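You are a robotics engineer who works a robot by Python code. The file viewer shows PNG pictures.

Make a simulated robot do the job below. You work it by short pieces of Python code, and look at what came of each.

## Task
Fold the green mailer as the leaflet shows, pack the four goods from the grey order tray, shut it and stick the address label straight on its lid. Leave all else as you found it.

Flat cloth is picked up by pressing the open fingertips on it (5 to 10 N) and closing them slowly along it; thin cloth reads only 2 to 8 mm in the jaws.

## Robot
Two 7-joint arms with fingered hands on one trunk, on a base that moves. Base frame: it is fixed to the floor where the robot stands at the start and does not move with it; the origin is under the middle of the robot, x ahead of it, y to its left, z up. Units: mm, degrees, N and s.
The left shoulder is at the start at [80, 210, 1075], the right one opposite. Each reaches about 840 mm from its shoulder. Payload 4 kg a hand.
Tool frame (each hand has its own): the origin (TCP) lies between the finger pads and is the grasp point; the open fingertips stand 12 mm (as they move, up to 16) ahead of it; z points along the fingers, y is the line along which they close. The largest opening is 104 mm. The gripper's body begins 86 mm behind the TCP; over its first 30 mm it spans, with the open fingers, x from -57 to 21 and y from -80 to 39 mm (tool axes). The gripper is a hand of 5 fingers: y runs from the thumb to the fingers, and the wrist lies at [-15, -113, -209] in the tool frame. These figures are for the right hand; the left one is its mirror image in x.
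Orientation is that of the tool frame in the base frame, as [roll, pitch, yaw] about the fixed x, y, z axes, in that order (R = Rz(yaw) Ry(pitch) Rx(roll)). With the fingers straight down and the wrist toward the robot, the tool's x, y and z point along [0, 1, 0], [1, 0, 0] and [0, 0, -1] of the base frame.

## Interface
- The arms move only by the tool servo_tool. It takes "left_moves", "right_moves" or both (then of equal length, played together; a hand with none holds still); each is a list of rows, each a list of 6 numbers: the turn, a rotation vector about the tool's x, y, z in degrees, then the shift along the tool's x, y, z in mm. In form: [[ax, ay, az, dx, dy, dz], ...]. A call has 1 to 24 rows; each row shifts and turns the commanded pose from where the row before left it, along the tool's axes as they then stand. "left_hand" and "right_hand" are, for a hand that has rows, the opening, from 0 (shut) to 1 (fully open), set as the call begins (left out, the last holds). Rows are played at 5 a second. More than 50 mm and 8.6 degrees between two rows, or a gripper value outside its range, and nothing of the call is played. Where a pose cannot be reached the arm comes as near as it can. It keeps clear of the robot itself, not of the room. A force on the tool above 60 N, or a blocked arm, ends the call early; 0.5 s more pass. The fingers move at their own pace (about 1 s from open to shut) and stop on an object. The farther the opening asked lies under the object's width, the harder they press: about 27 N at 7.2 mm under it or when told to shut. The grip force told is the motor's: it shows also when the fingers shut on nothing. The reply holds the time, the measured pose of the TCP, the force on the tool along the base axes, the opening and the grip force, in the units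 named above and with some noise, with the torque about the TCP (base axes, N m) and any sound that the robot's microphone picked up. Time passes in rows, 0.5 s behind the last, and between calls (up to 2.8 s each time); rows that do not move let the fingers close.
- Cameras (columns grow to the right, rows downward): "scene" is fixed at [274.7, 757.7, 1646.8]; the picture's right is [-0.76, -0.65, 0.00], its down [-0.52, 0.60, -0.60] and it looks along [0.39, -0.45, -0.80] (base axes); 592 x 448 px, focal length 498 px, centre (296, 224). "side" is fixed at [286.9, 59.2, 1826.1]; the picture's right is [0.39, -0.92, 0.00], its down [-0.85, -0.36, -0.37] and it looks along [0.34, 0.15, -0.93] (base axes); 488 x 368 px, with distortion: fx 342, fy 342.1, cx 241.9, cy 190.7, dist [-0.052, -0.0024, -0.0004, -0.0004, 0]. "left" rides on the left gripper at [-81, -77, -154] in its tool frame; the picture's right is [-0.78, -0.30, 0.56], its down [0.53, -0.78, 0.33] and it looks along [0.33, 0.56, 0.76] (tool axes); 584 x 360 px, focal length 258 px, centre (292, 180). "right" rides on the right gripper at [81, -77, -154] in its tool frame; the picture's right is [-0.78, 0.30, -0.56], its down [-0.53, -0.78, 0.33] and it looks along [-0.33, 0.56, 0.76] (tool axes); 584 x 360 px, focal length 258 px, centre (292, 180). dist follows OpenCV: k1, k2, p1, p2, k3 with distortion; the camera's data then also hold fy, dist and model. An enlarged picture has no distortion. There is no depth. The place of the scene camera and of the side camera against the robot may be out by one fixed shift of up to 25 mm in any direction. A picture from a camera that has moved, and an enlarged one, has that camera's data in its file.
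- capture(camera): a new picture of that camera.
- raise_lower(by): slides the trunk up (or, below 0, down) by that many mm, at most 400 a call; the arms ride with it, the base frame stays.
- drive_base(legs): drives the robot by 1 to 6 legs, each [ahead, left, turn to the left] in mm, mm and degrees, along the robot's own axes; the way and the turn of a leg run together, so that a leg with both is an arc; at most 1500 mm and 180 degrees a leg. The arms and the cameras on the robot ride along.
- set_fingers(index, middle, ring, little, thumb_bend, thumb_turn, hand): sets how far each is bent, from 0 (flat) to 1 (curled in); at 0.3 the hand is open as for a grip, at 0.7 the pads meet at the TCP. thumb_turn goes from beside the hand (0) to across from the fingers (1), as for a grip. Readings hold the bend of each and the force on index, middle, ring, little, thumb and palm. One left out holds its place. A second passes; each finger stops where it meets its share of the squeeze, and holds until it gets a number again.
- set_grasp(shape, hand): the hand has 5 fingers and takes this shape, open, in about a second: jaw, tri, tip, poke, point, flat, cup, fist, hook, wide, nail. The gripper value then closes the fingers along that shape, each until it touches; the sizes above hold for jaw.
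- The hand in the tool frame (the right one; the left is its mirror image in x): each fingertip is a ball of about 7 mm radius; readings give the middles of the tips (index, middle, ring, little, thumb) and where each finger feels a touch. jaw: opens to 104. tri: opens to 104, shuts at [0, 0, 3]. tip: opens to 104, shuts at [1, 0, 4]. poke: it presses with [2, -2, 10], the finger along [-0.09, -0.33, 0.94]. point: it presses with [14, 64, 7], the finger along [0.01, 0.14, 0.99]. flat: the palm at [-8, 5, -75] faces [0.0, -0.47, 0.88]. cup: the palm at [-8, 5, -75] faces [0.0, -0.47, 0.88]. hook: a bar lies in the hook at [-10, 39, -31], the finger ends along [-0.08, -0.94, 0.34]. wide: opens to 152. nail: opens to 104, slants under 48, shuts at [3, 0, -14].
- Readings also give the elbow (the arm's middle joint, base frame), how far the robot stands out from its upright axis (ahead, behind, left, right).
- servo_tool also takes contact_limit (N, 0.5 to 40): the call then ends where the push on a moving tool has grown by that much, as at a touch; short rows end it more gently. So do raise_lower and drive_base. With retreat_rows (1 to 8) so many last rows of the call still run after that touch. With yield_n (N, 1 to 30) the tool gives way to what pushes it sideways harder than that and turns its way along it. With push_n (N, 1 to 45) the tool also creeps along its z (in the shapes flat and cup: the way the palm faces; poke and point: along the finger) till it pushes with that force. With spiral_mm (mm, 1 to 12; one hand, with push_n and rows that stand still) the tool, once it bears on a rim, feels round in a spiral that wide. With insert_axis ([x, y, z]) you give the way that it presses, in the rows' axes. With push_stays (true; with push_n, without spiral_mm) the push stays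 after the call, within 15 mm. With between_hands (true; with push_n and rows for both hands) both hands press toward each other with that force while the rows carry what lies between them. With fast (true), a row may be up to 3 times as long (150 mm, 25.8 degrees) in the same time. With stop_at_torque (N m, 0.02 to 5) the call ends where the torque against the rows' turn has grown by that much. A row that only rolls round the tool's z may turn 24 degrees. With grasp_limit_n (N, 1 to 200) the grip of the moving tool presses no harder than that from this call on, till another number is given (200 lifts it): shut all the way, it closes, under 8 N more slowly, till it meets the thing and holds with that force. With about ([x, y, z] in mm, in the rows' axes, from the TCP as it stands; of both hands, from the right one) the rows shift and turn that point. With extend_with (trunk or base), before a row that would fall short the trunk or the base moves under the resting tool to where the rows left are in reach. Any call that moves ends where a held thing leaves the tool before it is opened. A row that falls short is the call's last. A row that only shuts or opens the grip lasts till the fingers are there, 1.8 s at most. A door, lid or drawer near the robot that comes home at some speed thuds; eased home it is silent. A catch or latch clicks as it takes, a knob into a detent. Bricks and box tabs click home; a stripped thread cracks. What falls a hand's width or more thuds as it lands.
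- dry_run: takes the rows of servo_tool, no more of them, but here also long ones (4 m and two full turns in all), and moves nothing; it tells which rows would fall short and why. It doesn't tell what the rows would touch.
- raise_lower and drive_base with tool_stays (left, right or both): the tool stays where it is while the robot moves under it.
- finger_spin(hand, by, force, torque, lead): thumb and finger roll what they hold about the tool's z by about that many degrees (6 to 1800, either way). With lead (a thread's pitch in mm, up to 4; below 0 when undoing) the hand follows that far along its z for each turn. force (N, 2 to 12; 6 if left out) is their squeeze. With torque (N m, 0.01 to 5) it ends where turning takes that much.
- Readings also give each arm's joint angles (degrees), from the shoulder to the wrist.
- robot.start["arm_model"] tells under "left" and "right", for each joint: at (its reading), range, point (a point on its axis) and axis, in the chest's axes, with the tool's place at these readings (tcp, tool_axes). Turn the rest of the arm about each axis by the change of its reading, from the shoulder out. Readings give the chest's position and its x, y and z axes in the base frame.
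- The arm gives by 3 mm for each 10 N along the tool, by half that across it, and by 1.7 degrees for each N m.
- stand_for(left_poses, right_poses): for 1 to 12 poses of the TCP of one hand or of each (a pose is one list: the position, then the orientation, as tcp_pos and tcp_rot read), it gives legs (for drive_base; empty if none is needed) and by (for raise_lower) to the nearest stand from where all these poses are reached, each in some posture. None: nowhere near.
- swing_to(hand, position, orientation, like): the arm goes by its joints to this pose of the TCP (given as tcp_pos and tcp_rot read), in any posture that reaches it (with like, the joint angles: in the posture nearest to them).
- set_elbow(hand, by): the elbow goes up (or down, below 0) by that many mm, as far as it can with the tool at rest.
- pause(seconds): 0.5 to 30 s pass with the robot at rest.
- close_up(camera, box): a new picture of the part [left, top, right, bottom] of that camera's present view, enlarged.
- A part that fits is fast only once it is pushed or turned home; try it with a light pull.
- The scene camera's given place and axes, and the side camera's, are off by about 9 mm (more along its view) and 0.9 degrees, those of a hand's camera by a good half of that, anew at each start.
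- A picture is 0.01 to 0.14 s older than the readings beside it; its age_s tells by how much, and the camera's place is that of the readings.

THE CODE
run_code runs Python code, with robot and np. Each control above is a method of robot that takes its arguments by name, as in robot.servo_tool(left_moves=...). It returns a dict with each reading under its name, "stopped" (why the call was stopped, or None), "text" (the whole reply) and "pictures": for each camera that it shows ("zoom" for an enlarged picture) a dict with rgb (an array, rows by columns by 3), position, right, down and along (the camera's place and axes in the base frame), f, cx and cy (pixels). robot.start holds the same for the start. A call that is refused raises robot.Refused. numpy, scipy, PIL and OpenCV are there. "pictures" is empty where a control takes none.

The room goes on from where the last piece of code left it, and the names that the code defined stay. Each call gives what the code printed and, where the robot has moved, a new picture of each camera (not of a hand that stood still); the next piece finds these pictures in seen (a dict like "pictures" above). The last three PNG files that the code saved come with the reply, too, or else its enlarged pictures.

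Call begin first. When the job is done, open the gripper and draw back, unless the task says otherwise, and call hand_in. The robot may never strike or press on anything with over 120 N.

Request:
begin()

```text
The code runs in /workdir/runs/start0.
t: 0.0
left_tcp_pos: [360.4, 445.5, 1013.7]
left_tcp_rot: [-179.9, 0.0, 90.1]
left_wrist_force: [0.2, 0.5, -0.3]
left_torque: [0.0, 0.01, -0.02]
left_gripper_width: 103.5
left_finger_force: 0.0
left_shape: jaw
left_bend: [0.3, 0.3, 0.3, 0.3, 0.3, 0.97]
left_finger forces: [0.0, 0.1, 0.1, 0.0, 0.1, 0.0]
left_fingertips: [[-6.2, 57.9, 2.6], [11.7, 59.0, 3.4], [27.5, 60.7, -0.3], [43.0, 56.6, -19.0], [-0.5, -59.5, 2.1]]
left_joint angles: [82.0, 70.1, -28.6, 105.0, 74.1, -115.3, 1.3]
left_elbow: [109.1, 482.6, 955.2]
right_tcp_pos: [543.1, -328.3, 991.1]
right_tcp_rot: [-180.0, 0.0, 90.0]
right_wrist_force: [-0.5, -0.1, -0.7]
right_torque: [0.0, 0.0, -0.02]
right_gripper_width: 103.5
right_finger_force: 0.1
right_shape: jaw
right_bend: [0.3, 0.3, 0.3, 0.3, 0.3, 0.97]
right_finger forces: [0.0, 0.1, 0.0, 0.0, 0.0, 0.0]
right_fingertips: [[5.9, 58.5, 2.7], [-10.9, 58.6, 4.3], [-28.3, 58.9, 0.1], [-43.0, 56.3, -19.6], [-0.3, -59.5, 2.6]]
right_joint angles: [51.3, 74.6, -42.2, 90.9, 54.4, -100.9, 16.5]
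right_elbow: [247.1, -439.7, 978.9]
trunk travel left (down, up): [-450.0, 390.0]
robot x, y, heading: [-0.5, 0.4, -0.1]
stands out: [619.0, 270.0, 549.0, 513.0]
chest position: [2.5, 1.4, 1076.0]
chest axes: [[1.0, 0.0, -0.0021], [0.0, 1.0, -0.0003], [0.0021, 0.0003, 1.0]]
at 0 s; pictures: scene, right, left, side
```

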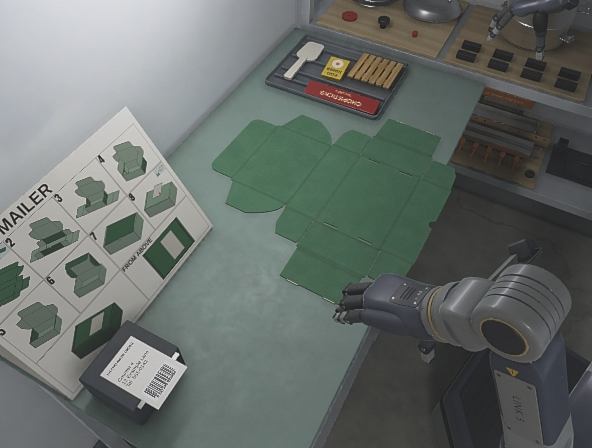

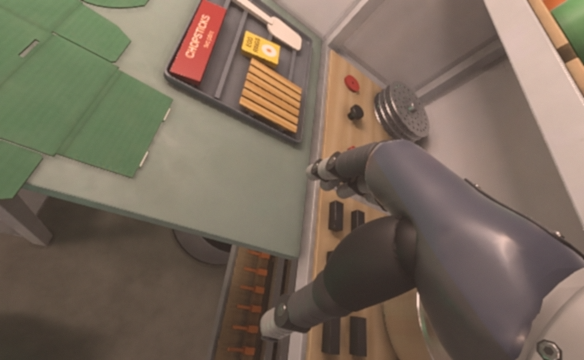

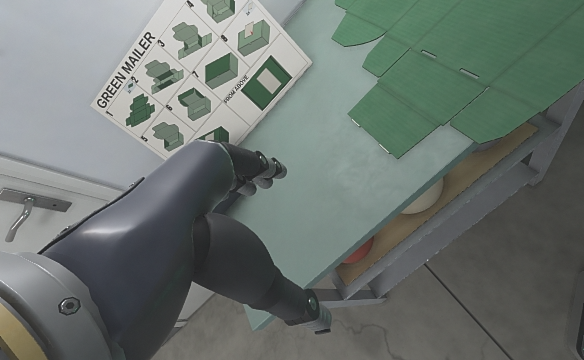

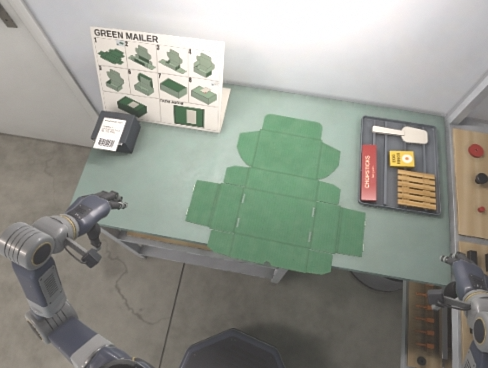

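```python
r=robot.close_up(camera="side", box=[85,20,235,140])
print(r['text'])
r=robot.close_up(camera="scene", box=[0,100,220,400])
r=robot.close_up(camera="left", box=[85,0,320,160])
print(robot.start.keys())
print(robot.start['arm_model'])
```

```text
3.00 times; it has an f, cx and cy of its own
dict_keys(['stopped', 'text', 't', 'left_tcp_pos', 'left_tcp_rot', 'left_wrist_force', 'left_torque', 'left_gripper_width', 'left_finger_force', 'left_shape', 'left_bend', 'left_finger forces', 'left_fingertips', 'left_joint angles', 'left_elbow', 'right_tcp_pos', 'right_tcp_rot', 'right_wrist_force', 'right_torque', 'right_gripper_width', 'right_finger_force', 'right_shape', 'right_bend', 'right_finger forces', 'right_fingertips', 'right_joint angles', 'right_elbow', 'trunk travel left (down, up)', 'robot x, y, heading', 'stands out', 'chest position', 'chest axes', 'pictures', 'arm_model'])
{'left': {'at': [81.98, 70.14, -28.63, 105.03, 74.07, -115.27, 1.31], 'range': [[-107.0, 107.0], [-66.0, 124.0], [-147.0, 147.0], [2.0, 147.0], [-164.0, 164.0], [-115.0, 115.0], [-172.0, 172.0]], 'point': [[77.6, 209.6, 70.3], [77.7, 209.6, 0.3], [89.6, 293.5, -30.2], [107.0, 484.5, -117.9], [146.2, 463.3, -30.6], [240.5, 459.0, 150.2], [282.8, 459.0, 94.5]], 'axis': [[-0.0021, -0.0003, 1.0], [0.9902, -0.1395, 0.0021], [-0.1319, -0.9315, 0.3391], [0.8474, -0.2835, -0.449], [-0.4625, 0.0211, -0.8863], [-0.0182, -0.9997, -0.0143], [-0.6042, -0.0004, 0.7969]], 'slides': [False, False, False, False, False, False, False], 'tcp': [354.6, 444.1, -58.7], 'tool_axes': [[-0.0001, 1.0, 0.0005], [1.0, 0.0001, 0.003], [0.003, 0.0005, -1.0]]}, 'right': {'at': [51.34, 74.64, -42.16, 90.92, 54.41, -100.95, 16.46], 'range': [[-107.0, 107.0], [-66.0, 124.0], [-147.0, 147.0], [2.0, 147.0], [-164.0, 164.0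], [-115.0, 115.0], [-172.0, 172.0]], 'point': [[77.6, -210.4, 70.2], [77.7, -210.4, 0.2], [132.0, -278.1, -23.6], [245.7, -441.5, -93.3], [294.4, -399.9, -19.1], [424.1, -343.2, 127.8], [466.4, -343.2, 72.1]], 'axis': [[0.0021, 0.0003, -1.0], [-0.7809, -0.6247, -0.0019], [0.6029, -0.7529, -0.2639], [-0.4691, -0.6021, 0.6461], [0.6355, 0.2778, 0.7204], [0.2257, -0.9591, 0.1708], [0.6042, 0.0003, -0.7968]], 'slides': [False, False, False, False, False, False, False], 'tcp': [538.2, -328.1, -81.0], 'tool_axes': [[0.0001, 1.0, 0.0005], [1.0, -0.0001, 0.003], [0.003, 0.0005, -1.0]]}}
at 0 s; pictures: 002_zoom.png, 003_zoom.png, 004_zoom.png
```

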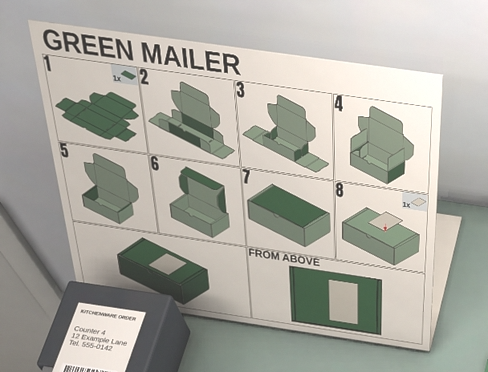

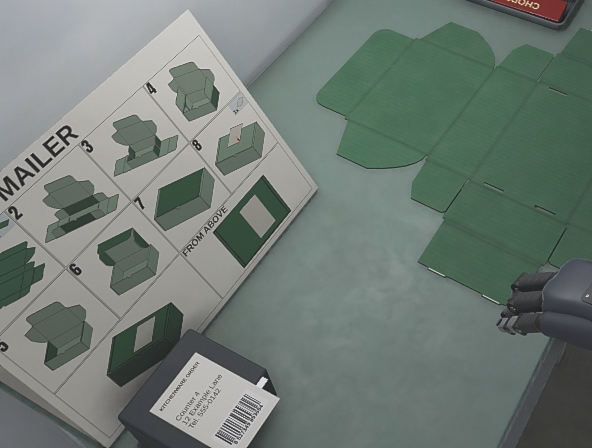

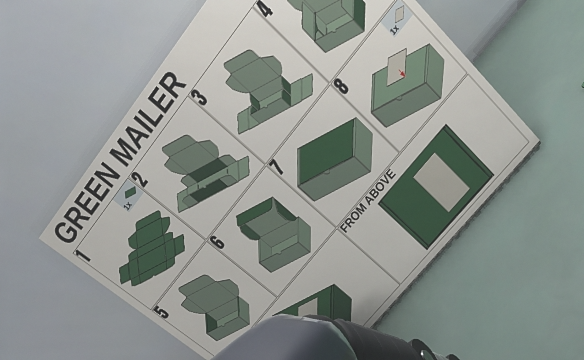

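```python
from PIL import Image
import cv2
def zoom(cam,box):
    r=robot.close_up(camera=cam, box=box)
    return r['pictures']['zoom']
def save(a,name,s=1):
    im=Image.fromarray(np.asarray(a).astype(np.uint8))
    if s!=1: im=im.resize((int(im.width*s),int(im.height*s)),Image.LANCZOS)
    im.save(name)
z1=zoom('side',[92,30,162,85]);z2=zoom('side',[152,36,232,96]);z3=zoom('side',[100,66,180,126]);z4=zoom('side',[155,72,235,132])
a=np.vstack([np.hstack([cv2.resize(z1['rgb'],(488,368)),cv2.resize(z2['rgb'],(488,368))]),np.hstack([cv2.resize(z3['rgb'],(488,368)),cv2.resize(z4['rgb'],(488,368))])])
save(a,'a.png',1.5)
zs=[zoom('scene',b) for b in ([0,190,100,280],[60,130,160,220],[0,270,100,360],[90,170,200,290])]
a=np.vstack([np.hstack([cv2.resize(zs[0]['rgb'],(592,532)),cv2.resize(zs[1]['rgb'],(592,532))]),np.hstack([cv2.resize(zs[2]['rgb'],(592,532)),cv2.resize(zs[3]['rgb'],(592,532))])])
save(a,'b.png',1.2)
for z in zs: print(z['rgb'].shape)
print({k:v for k,v in z1.items() if k!='rgb'})
```

```text
(448, 592, 3)
(448, 592, 3)
(448, 592, 3)
(448, 592, 3)
{'position': array([ 286.9,   59.2, 1826.1]), 'right': array([ 0.3932, -0.9194,  0.    ]), 'down': array([-0.8532, -0.3649, -0.3728]), 'along': array([ 0.3428,  0.1466, -0.9279]), 'f': 2203.5, 'cx': 996.9, 'cy': 1058.3, 'age_s': 0.118}
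at 0 s; pictures: a.png, b.png
```

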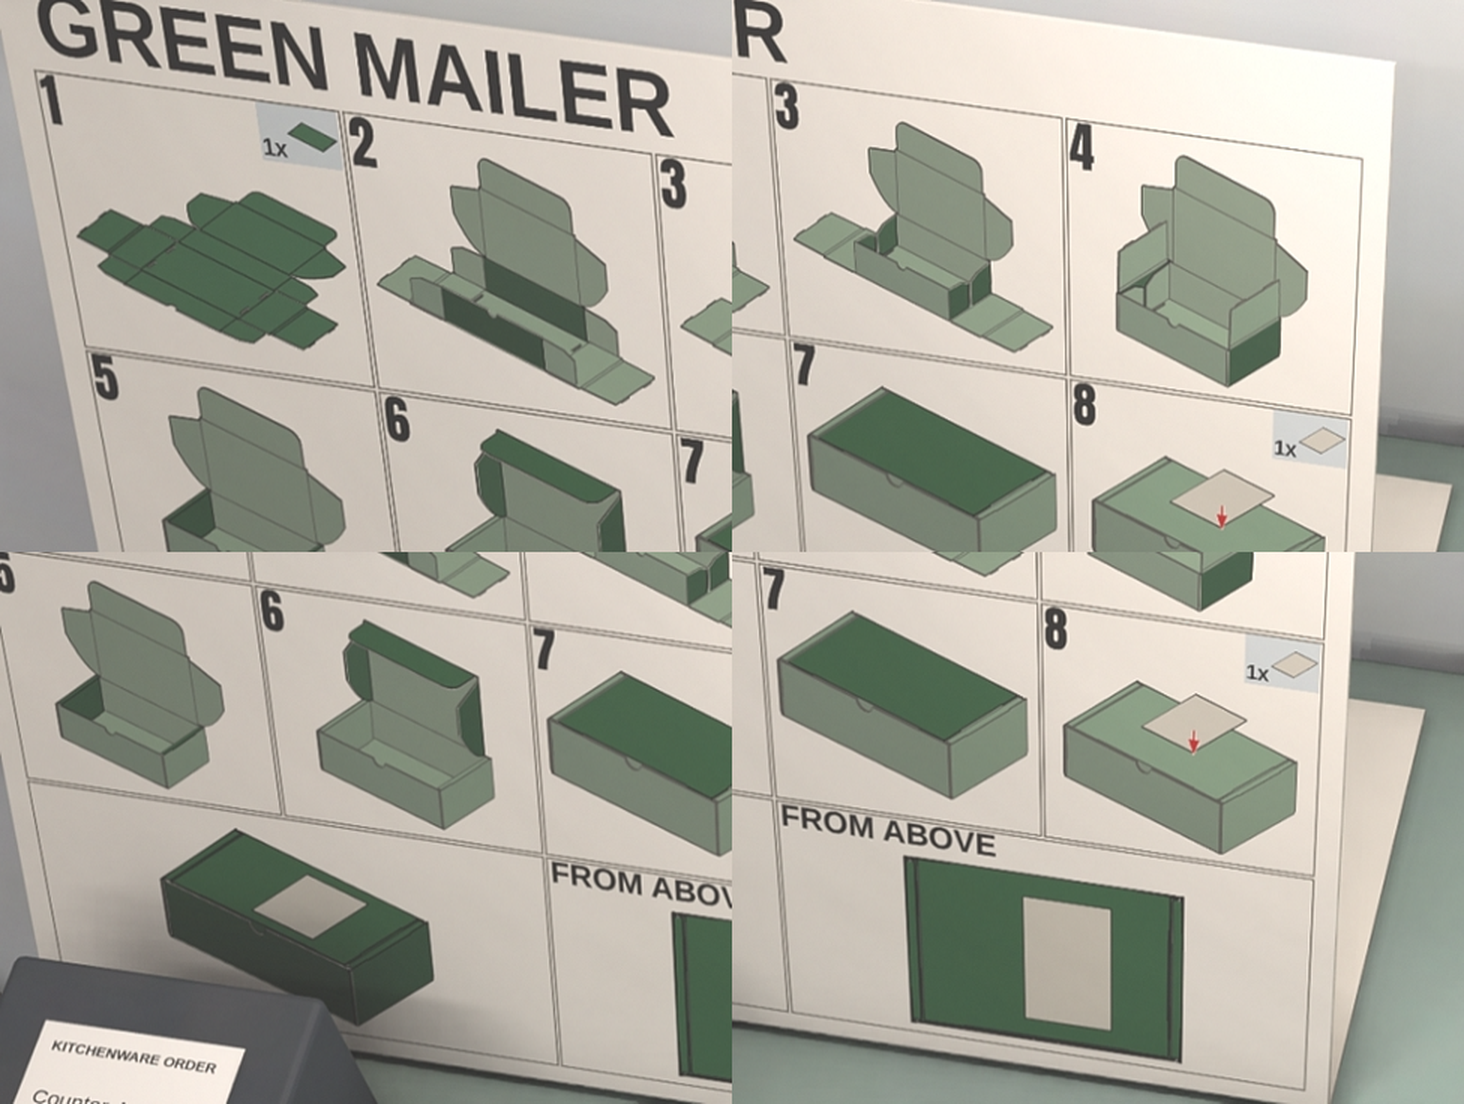

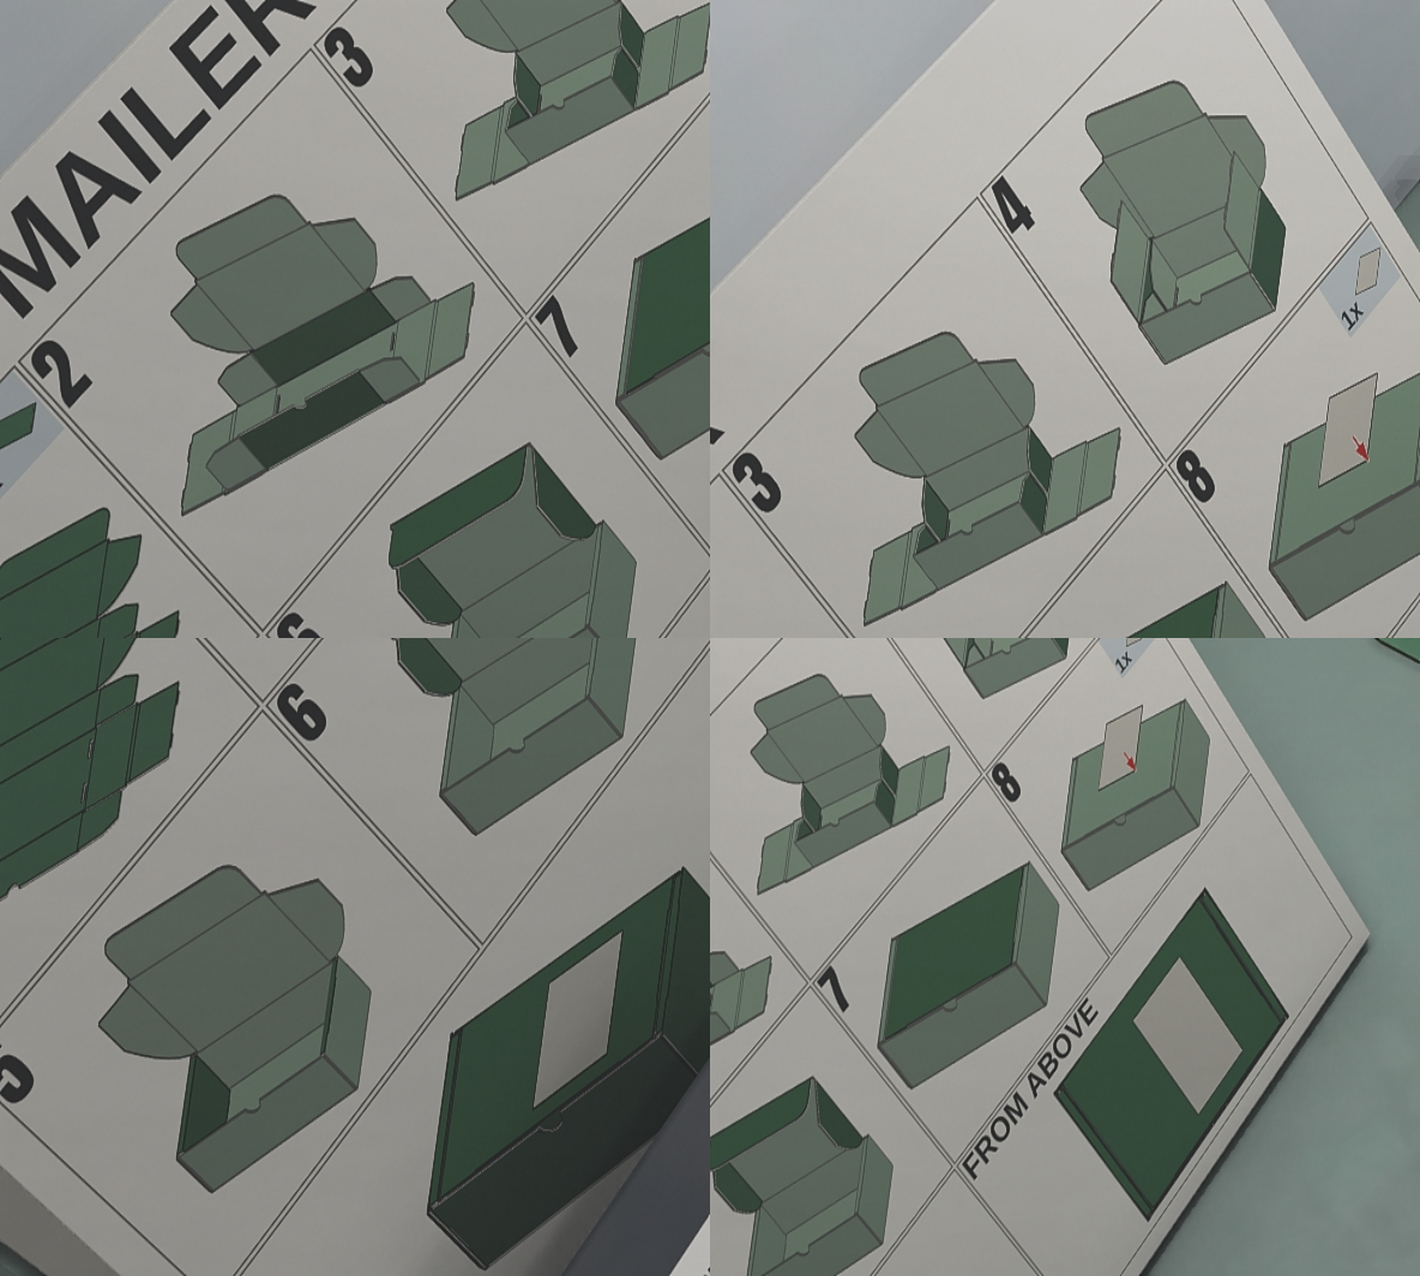

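```python
zA=zoom('side',[175,105,375,285]); save(zA['rgb'],'a.png',2.5)
zB=zoom('scene',[200,100,470,320]); save(zB['rgb'],'b.png',2.2)
zC=zoom('side',[345,105,455,220]); save(zC['rgb'],'c.png',2)
for z in (zA,zB,zC): print({k:v for k,v in z.items() if k!='rgb'}, z['rgb'].shape)
for c,p in robot.start['pictures'].items(): print(c,{k:v for k,v in p.items() if k!='rgb'})
```

```text
{'position': array([ 286.9,   59.2, 1826.1]), 'right': array([ 0.3932, -0.9194,  0.    ]), 'down': array([-0.8532, -0.3649, -0.3728]), 'along': array([ 0.3428,  0.1466, -0.9279]), 'f': 699.4, 'cx': 174.8, 'cy': 177.0, 'age_s': 0.118} (372, 488, 3)
{'position': array([ 274.7,  757.7, 1646.8]), 'right': array([-0.7558, -0.6548,  0.    ]), 'down': array([-0.5229,  0.6036, -0.6018]), 'along': array([ 0.3941, -0.4549, -0.7986]), 'f': 1013.5, 'cx': 216.6, 'cy': 252.5, 'age_s': 0.088} (448, 592, 3)
{'position': array([ 286.9,   59.2, 1826.1]), 'right': array([ 0.3932, -0.9194,  0.    ]), 'down': array([-0.8532, -0.3649, -0.3728]), 'along': array([ 0.3428,  0.1466, -0.9279]), 'f': 1080.6, 'cx': -265.5, 'cy': 277.5, 'age_s': 0.118} (372, 488, 3)
scene {'position': array([ 274.7,  757.7, 1646.8]), 'right': array([-0.7558, -0.6548,  0.    ]), 'down': array([-0.5229,  0.6036, -0.6018]), 'along': array([ 0.3941, -0.4549, -0.7986]), 'f': 497.7, 'cx': 296.0, 'cy': 224.0, 'age_s': 0.088}
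right {'position': array([ 465.4, -245.8, 1146.6]), 'right': array([ 0.2964, -0.7753,  0.5576]), 'down': array([-0.7766, -0.5356, -0.3317]), 'along': array([ 0.5558, -0.3347, -0.761 ]), 'f': 257.5, 'cx': 292.0, 'cy': 180.0, 'age_s': 0.12}
left {'position': array([ 281.6,  363.4, 1169.3]), 'right': array([-0.2966, -0.7763, -0.5563]), 'down': array([-0.7773,  0.5346, -0.3317]), 'along': array([ 0.5549,  0.3339, -0.7619]), 'f': 257.5, 'cx': 292.0, 'cy': 180.0, 'age_s': 0.101}
side {'position': array([ 286.9,   59.2, 1826.1]), 'right': array([ 0.3932, -0.9194,  0.    ]), 'down': array([-0.8532, -0.3649, -0.3728]), 'along': array([ 0.3428,  0.1466, -0.9279]), 'f': 342.0, 'cx': 241.9, 'cy': 190.7, 'fy': 342.1, 'dist': array([-0.052 , -0.0024, -0.0004, -0.0004,  0.    ]), 'model': 'radial', 'age_s': 0.118}
at 0 s; pictures: a.png, b.png, c.png
```

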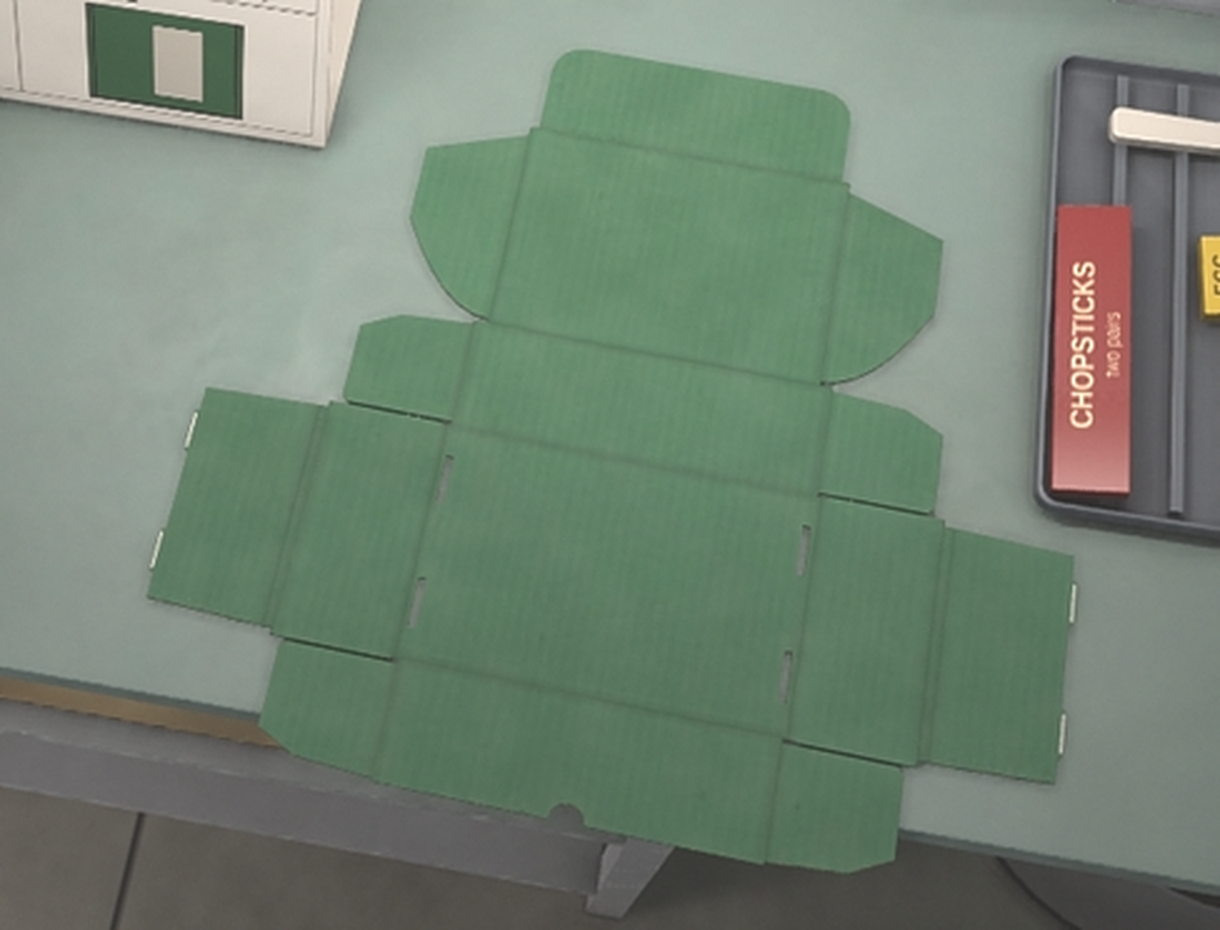

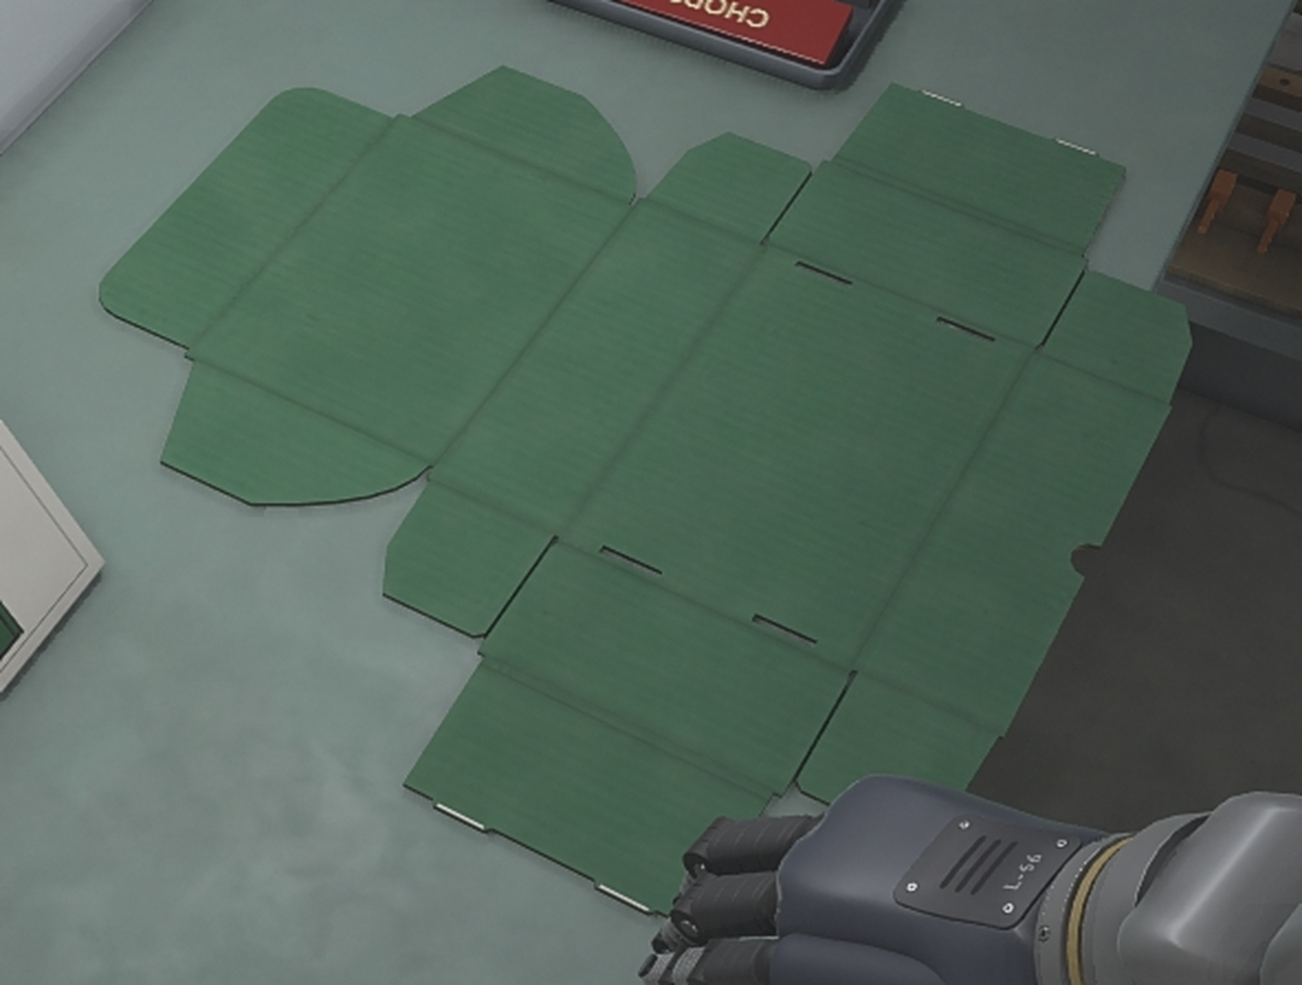

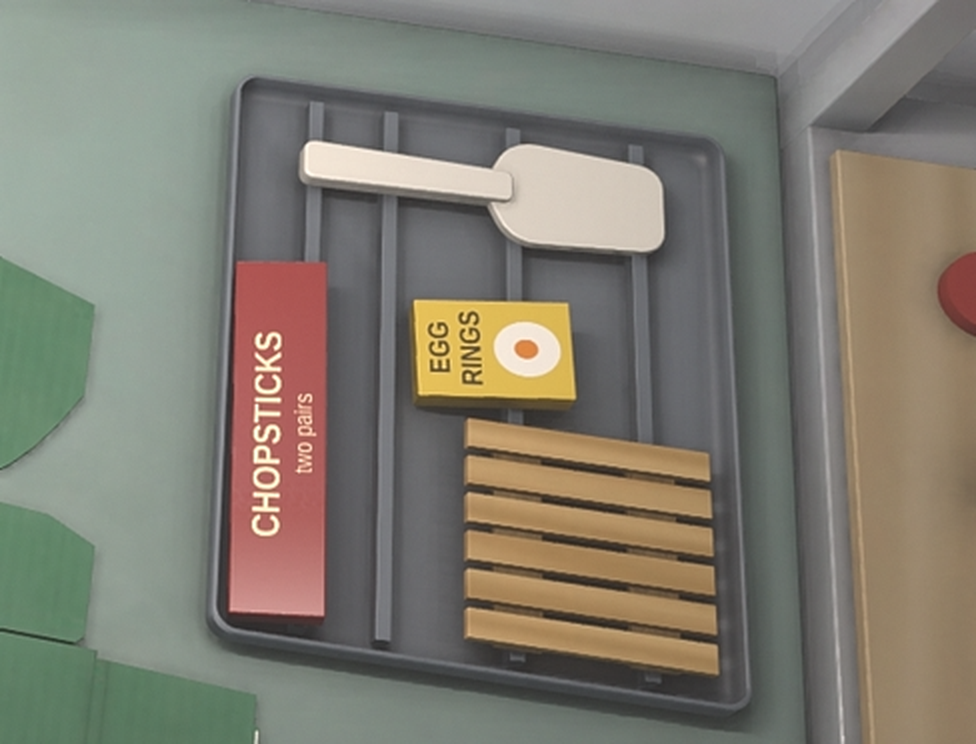

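```python
def ray(p,u,v,s=1):
    u=(u+0.5)/s-0.5 if s!=1 else u; v=(v+0.5)/s-0.5 if s!=1 else v
    x=(u-p['cx'])/p['f']; y=(v-p['cy'])/p.get('fy',p['f'])
    if 'dist' in p:
        q=cv2.undistortPoints(np.array([[[x,y]]],float),np.eye(3),np.array(p['dist']))[0,0]; x,y=q
    d=np.array(p['along'])+x*np.array(p['right'])+y*np.array(p['down'])
    return np.array(p['position'],float), d/np.linalg.norm(d)
def tri(*rs):
    A=np.zeros((3,3));b=np.zeros(3)
    for o,d in rs:
        M=np.eye(3)-np.outer(d,d);A+=M;b+=M@o
    x=np.linalg.solve(A,b)
    return x,[np.linalg.norm(np.cross(x-o,d)) for o,d in rs]
def onz(p,u,v,z,s=1):
    o,d=ray(p,u,v,s); return o+d*(z-o[2])/d[2]
def proj(p,X,s=1):
    d=np.array(X,float)-p['position']; z=d@p['along']
    x,y=d@p['right']/z,d@p['down']/z
    if 'dist' in p:
        r2=x*x+y*y;k=1+p['dist'][0]*r2+p['dist'][1]*r2*r2;x*=k;y*=k
    return np.array([(p['cx']+p['f']*x+0.5)*s-0.5,(p['cy']+p['f']*y+0.5)*s-0.5])
np.set_printoptions(precision=1,suppress=True,linewidth=160)
P={'bBL':((452,424),(556,538)),'bBR':((820,495),(765,243)),'bFL':((395,660),(854,673)),'bFR':((783,741),(1040,347)),
'liB':((207,388),(404,786)),'riB':((1074,556),(891,83)),'riF':((1054,783),(1126,168)),'lidL':((531,128),(185,355)),'lidR':((850,184),(400,114)),
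'hL':((487,320),(431,467)),'hR':((828,385),(636,200)),'dL':((427,148),(161,461)),'dR':((943,241),(503,66)),'fwR':((766,863),(1171,406)),'fwL':((375,780),(1003,737))}
for k,(a,b) in P.items():
    x,e=tri(ray(zA,*a,2.5),ray(zB,*b,2.2));print(k,x,np.round(e,1))
```

```text
bBL [690.1 222.5 768.1] [3.6 3.6]
bBR [737.6 -14.9 764.3] [5.1 5.1]
bFL [530.4 193.2 769.6] [3.1 3.1]
bFR [577.2 -44.6 767.6] [3.4 3.4]
liB [649.3 380.1 771.8] [3.3 3.3]
riB [ 764.7 -178.4  757. ] [5.6 5.6]
riF [ 619.7 -206.4  756.5] [4.5 4.5]
lidL [916.3 258.4 770.7] [4.6 4.6]
lidR [963.2  38.9 764.5] [6.4 6.4]
hL [767.3 230.  769.7] [4.3 4.3]
hR [813.4   4.8 764. ] [5.4 5.4]
dL [872.  318.6 772.6] [4.3 4.3]
dR [946.1 -33.7 763.3] [6.5 6.5]
fwR [505.1 -59.9 761. ] [3.5 3.5]
fwL [458.1 174.9 765.8] [3.1 3.1]
at 0 s; pictures: none, as the robot has not moved
```

```python
S=robot.start['pictures']
for nm,(u,v) in {'edgeL':(72,204),'edgeR':(447,281),'backR':(446,118),'backM':(240,86),'trayFL':(360,201),'trayFR':(441,216),'trayBL':(362,114),'leafR':(221,133),'printer':(131,153)}.items():
    print(nm,onz(S['side'],u,v,762))
print(onz(zA,0,668,762,2.5),onz(zA,1219,885,762,2.5))
z=zoom('side',[80,100,160,165]);save(z['rgb'],'a.png',2)
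z=zoom('scene',[70,310,200,430]);save(z['rgb'],'b.png',2)
save(np.hstack([S['left']['rgb'],S['right']['rgb']]),'c.png',1.5)
```

```text
edgeL [412.5 730.7 762. ]
edgeR [ 652.6 -476.3  762. ]
backR [1252.2 -362.5  762. ]
backM [1075.8  404.5  762. ]
trayFL [ 800.8 -149.4  762. ]
trayFR [ 856.6 -416.   762. ]
trayBL [1138.7  -62.9  762. ]
leafR [856.3 384.6 762. ]
printer [657.9 643.6 762. ]
[433.8 418.9 762. ] [ 602.3 -311.8  762. ]
at 0 s; pictures: a.png, b.png, c.png
```

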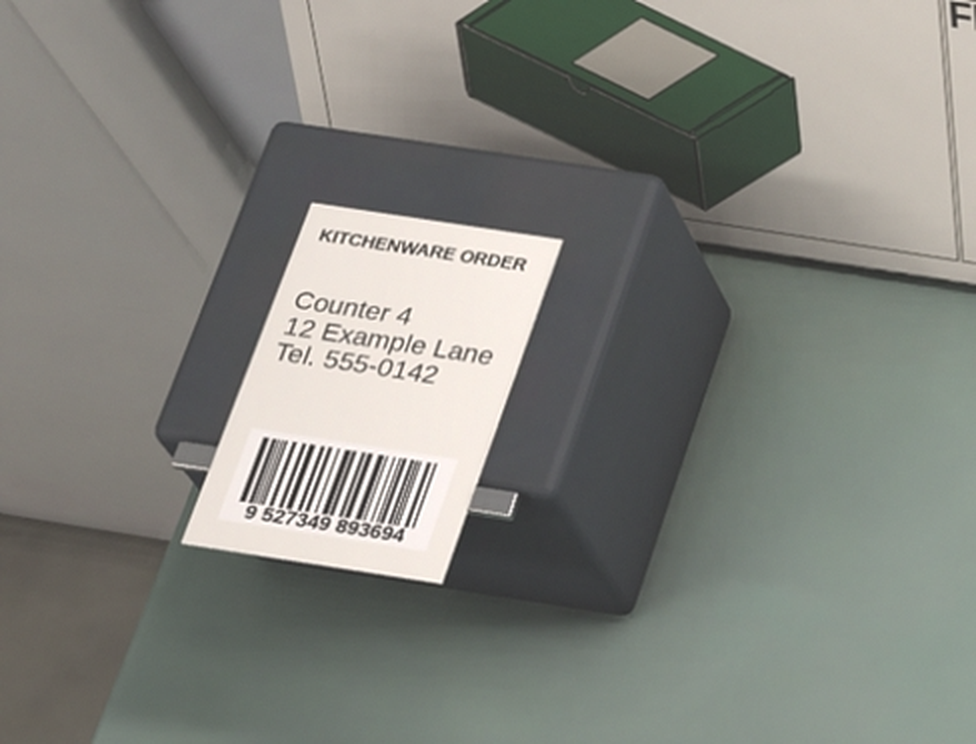

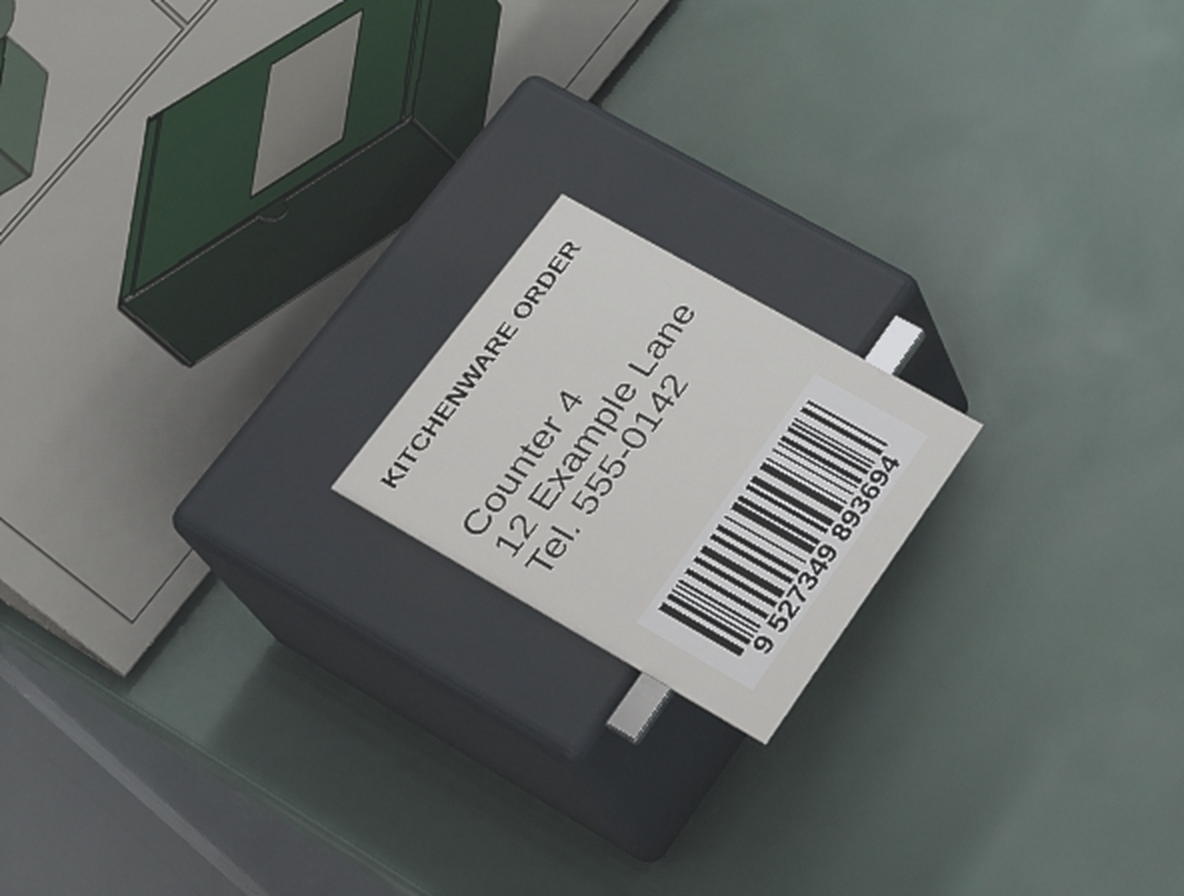

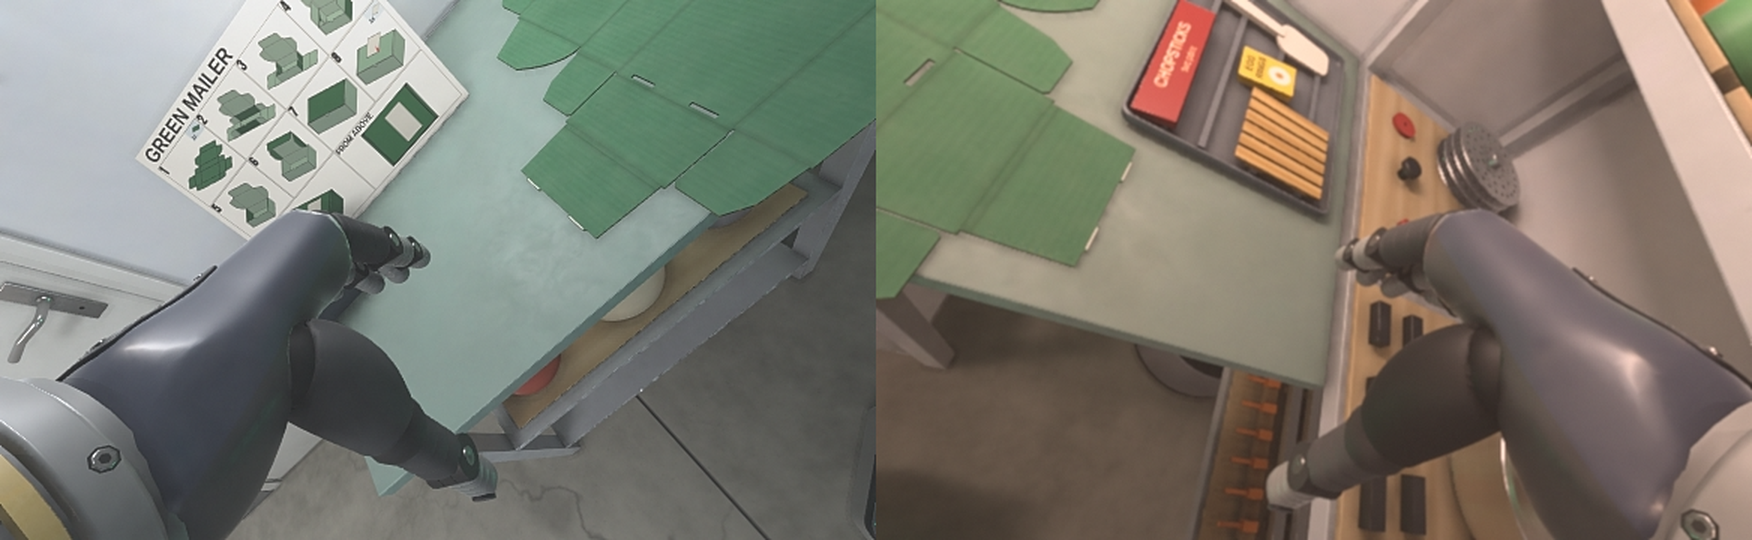

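```python
from scipy.spatial.transform import Rotation as Rot, Slerp
ST={'r':robot.start}
LOG=[]
def upd(r):
    if 'left_tcp_pos' in r or 'right_tcp_pos' in r:
        d=dict(ST['r']); d.update(r); ST['r']=d
    return r
def Rm(e): return Rot.from_euler('xyz',e,degrees=True).as_matrix()
def eul(R): return Rot.from_matrix(R).as_euler('xyz',degrees=True)
def rv(ax,deg):
    ax=np.array(ax,float); return Rot.from_rotvec(ax/np.linalg.norm(ax)*np.radians(deg)).as_matrix()
def pose(h):
    r=ST['r']; return np.array(r[h+'_tcp_pos'],float),Rm(r[h+'_tcp_rot'])
def rows_between(p0,R0,p1,R1,n):
    sl=Slerp([0,1],Rot.from_matrix([R0,R1]))
    return [(p0+(p1-p0)*(i+1)/n, sl((i+1)/n).as_matrix()) for i in range(n)]
def nsteps(p0,R0,p1,R1,step=30,ast=7):
    a=np.degrees(np.linalg.norm(Rot.from_matrix(R0.T@R1).as_rotvec()))
    return max(1,int(np.ceil(np.linalg.norm(p1-p0)/step)),int(np.ceil(a/ast)))
def to_rows(p0,R0,poses):
    out=[]
    for p,R in poses:
        out.append([float(x) for x in np.r_[np.degrees(Rot.from_matrix(R0.T@R).as_rotvec()),R0.T@(p-p0)]]); p0,R0=p,R
    return out
r=upd(robot.raise_lower(by=150)); print(r['text'])
r=upd(robot.drive_base(legs=[[0,0,11]])); print(r['text'])
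```

```text
t: 2.4
left_tcp_pos: [359.5, 445.2, 1162.9]
left_tcp_rot: [-179.8, 0.0, 90.1]
left_wrist_force: [-0.1, 0.2, -0.8]
left_torque: [0.0, -0.02, -0.02]
left_gripper_width: 103.5
left_finger_force: 0.1
left_shape: jaw
left_bend: [0.3, 0.3, 0.3, 0.3, 0.3, 0.97]
left_finger forces: [0.1, 0.0, 0.0, 0.0, 0.1, 0.0]
left_fingertips: [[-6.2, 57.9, 2.6], [11.7, 59.0, 3.4], [27.5, 60.7, -0.3], [43.0, 56.6, -19.0], [-0.5, -59.5, 2.1]]
left_joint angles: [82.0, 70.1, -28.7, 105.0, 74.0, -115.3, 1.3]
left_elbow: [109.5, 484.8, 1104.8]
right_tcp_pos: [543.4, -327.2, 1140.5]
right_tcp_rot: [-179.9, 0.0, 90.0]
right_wrist_force: [0.8, 0.4, 0.2]
right_torque: [-0.02, -0.03, -0.02]
right_gripper_width: 103.5
right_finger_force: 0.0
right_shape: jaw
right_bend: [0.3, 0.3, 0.3, 0.3, 0.3, 0.97]
right_finger forces: [0.0, 0.0, 0.0, 0.1, 0.0, 0.1]
right_fingertips: [[5.9, 58.5, 2.7], [-10.9, 58.6, 4.3], [-28.3, 58.9, 0.1], [-43.0, 56.3, -19.6], [-0.3, -59.5, 2.6]]
right_joint angles: [51.2, 74.5, -42.0, 90.9, 54.1, -101.1, 16.3]
right_elbow: [247.7, -440.2, 1128.9]
trunk travel left (down, up): [-600.0, 240.0]
robot x, y, heading: [-0.5, 0.4, -0.1]
stands out: [619.0, 270.0, 549.0, 513.0]
chest position: [3.1, -0.1, 1223.9]
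chest axes: [[1.0, 0.0, -0.0023], [0.0, 1.0, -0.0003], [0.0023, 0.0003, 1.0]]
t: 3.7
left_tcp_pos: [269.3, 504.6, 1164.1]
left_tcp_rot: [-179.9, 0.0, 101.0]
left_wrist_force: [0.5, 0.0, 0.1]
left_torque: [0.02, 0.0, 0.04]
left_gripper_width: 103.5
left_finger_force: 0.1
left_shape: jaw
left_bend: [0.3, 0.3, 0.3, 0.3, 0.3, 0.97]
left_finger forces: [0.0, 0.0, 0.1, 0.1, 0.1, 0.0]
left_fingertips: [[-6.2, 57.9, 2.6], [11.7, 59.0, 3.4], [27.5, 60.7, -0.3], [43.0, 56.6, -19.0], [-0.5, -59.5, 2.1]]
left_joint angles: [82.0, 70.2, -28.6, 105.0, 74.1, -115.3, 1.3]
left_elbow: [17.1, 497.7, 1107.9]
right_tcp_pos: [594.6, -218.4, 1140.7]
right_tcp_rot: [-179.8, -0.1, 101.1]
right_wrist_force: [-0.2, 0.1, -0.2]
right_torque: [0.03, -0.02, 0.01]
right_gripper_width: 103.5
right_finger_force: 0.0
right_shape: jaw
right_bend: [0.3, 0.3, 0.3, 0.3, 0.3, 0.97]
right_finger forces: [0.0, 0.0, 0.0, 0.1, 0.0, 0.0]
right_fingertips: [[5.9, 58.5, 2.7], [-10.9, 58.6, 4.3], [-28.3, 58.9, 0.1], [-43.0, 56.3, -19.6], [-0.3, -59.5, 2.6]]
right_joint angles: [51.2, 74.6, -41.9, 90.9, 54.2, -101.2, 16.4]
right_elbow: [328.6, -386.9, 1131.9]
trunk travel left (down, up): [-600.0, 240.0]
robot x, y, heading: [-2.0, -2.3, 11.0]
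stands out: [619.0, 270.0, 549.0, 513.0]
chest position: [3.1, -0.5, 1224.0]
chest axes: [[0.9816, 0.1908, -0.0022], [-0.1908, 0.9816, 0.0004], [0.0023, 0.0, 1.0]]
at 4 s; pictures: scene, right, left, side
```

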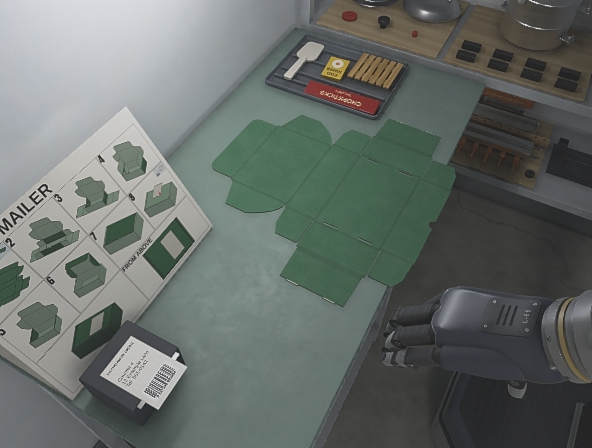

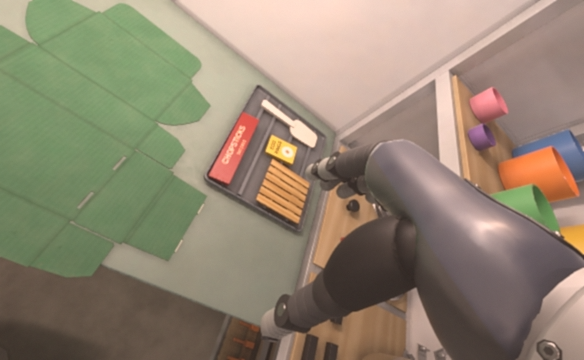

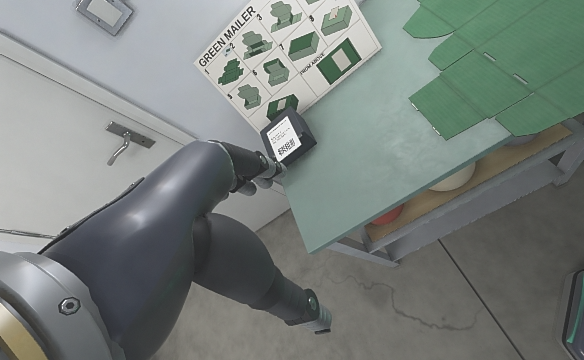

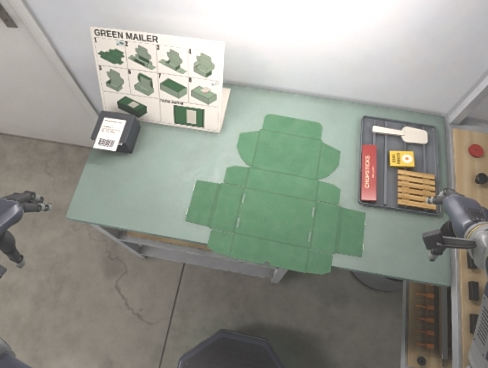

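```python
def brief(r=None,hands=('left','right')):
    r=r or ST['r']
    for h in hands:
        if h+'_tcp_pos' not in r: continue
        p,R=pose(h)
        print(h[0].upper(),'W',toW(p),'rot',np.array(r[h+'_tcp_rot']),'F',RW.T@np.array(r[h+'_wrist_force']),'w',r[h+'_gripper_width'],'ff',r[h+'_finger forces'],'j',np.round(r[h+'_joint angles']).astype(int).tolist())
    if r.get('stopped'): print('STOPPED:',r['stopped'])
    for k in r:
        if 'sound' in k or 'heard' in k: print(k,r[k])
OW=np.array([634.,89.,762.]); RW=rv([0,0,1],11.0)
def toW(p): return RW.T@(np.array(p,float)-OW)
def fromW(p): return OW+RW@np.array(p,float)
RD=np.array([[0,1,0],[1,0,0],[0,0,-1.]]).T   # fingers down, wrist toward the robot (in W)
def poseW(h):
    p,R=pose(h); return toW(p),RW.T@R
KNOWN=set(robot.start.keys())|{'pictures'}
def servo(**kw):
    r=robot.servo_tool(**kw); ST['r']={k:v for k,v in ST['r'].items() if k in KNOWN}; upd(r)
    ex={k:v for k,v in r.items() if k not in KNOWN}
    if ex: print('extra',ex)
    LOG.append(r['text'])
    return r
def path(L=None,R=None,step=30,ast=7,lh=None,rh=None,start=None,**kw):
    """L,R: lists of (pW,RW) waypoints (same length if both)."""
    hs={h:w for h,w in (('left',L),('right',R)) if w is not None}
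    cur={h:((start or {}).get(h) or poseW(h)) for h in hs}
    seq={h:[] for h in hs}; c=dict(cur)
    for i in range(len(next(iter(hs.values())))):
        tg={h:(np.array(c[h][0] if hs[h][i][0] is None else hs[h][i][0],float), c[h][1] if hs[h][i][1] is None else hs[h][i][1]) for h in hs}
        n=max(nsteps(*c[h],*tg[h],step,ast) for h in hs)
        for h in hs: seq[h]+=rows_between(*c[h],*tg[h],n); c[h]=tg[h]
    rows={h:to_rows(*cur[h],seq[h]) for h in hs}
    N=len(next(iter(rows.values()))); r=None
    for i in range(0,N,24):
        a={h+'_moves':rows[h][i:i+24] for h in hs}
        if i==0:
            if lh is not None: a['left_hand']=lh
            if rh is not None: a['right_hand']=rh
        r=servo(**a,**kw)
        if r['stopped']: print('STOP',r['stopped']); break
    return r
def dry(h,wps):
    c=poseW(h); rows=to_rows(*c,[(np.array(p,float),R) for p,R in wps])
    return robot.dry_run(**{h+'_moves':rows})['text']
r=upd(robot.drive_base(legs=[[110,0,0]])); brief()
print(dry('left',[((-120,200,260),RD)]))
print(dry('right',[((-120,-200,260),RD)]))
```

```text
L W [-172.7  478.2  402.3] rot [-179.9    0.   101. ] F [-0.7 -0.2  0.1] w 103.5 ff [0.1, 0.0, 0.0, 0.0, 0.0, 0.0] j [82, 70, -29, 105, 74, -115, 1]
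R W [  11.6 -293.6  379.7] rot [-179.9   -0.1  101.1] F [0.2 0.2 0.2] w 103.9 ff [0.1, 0.0, 0.2, 0.0, 0.0, 0.0] j [51, 75, -42, 91, 54, -101, 16]
every row is in reach
left fingertips at the last pose, as now bent (base frame): [[536.0, 267.0, 1020.0], [534.0, 284.0, 1019.0], [532.0, 301.0, 1023.0], [526.0, 315.0, 1042.0], [420.0, 251.0, 1021.0]]
every row is in reach
right fingertips at the last pose, as now bent (base frame): [[609.0, -114.0, 1019.0], [614.0, -131.0, 1018.0], [617.0, -147.0, 1022.0], [618.0, -162.0, 1041.0], [496.0, -142.0, 1020.0]]
at 6 s; pictures: scene, right, left, side
```

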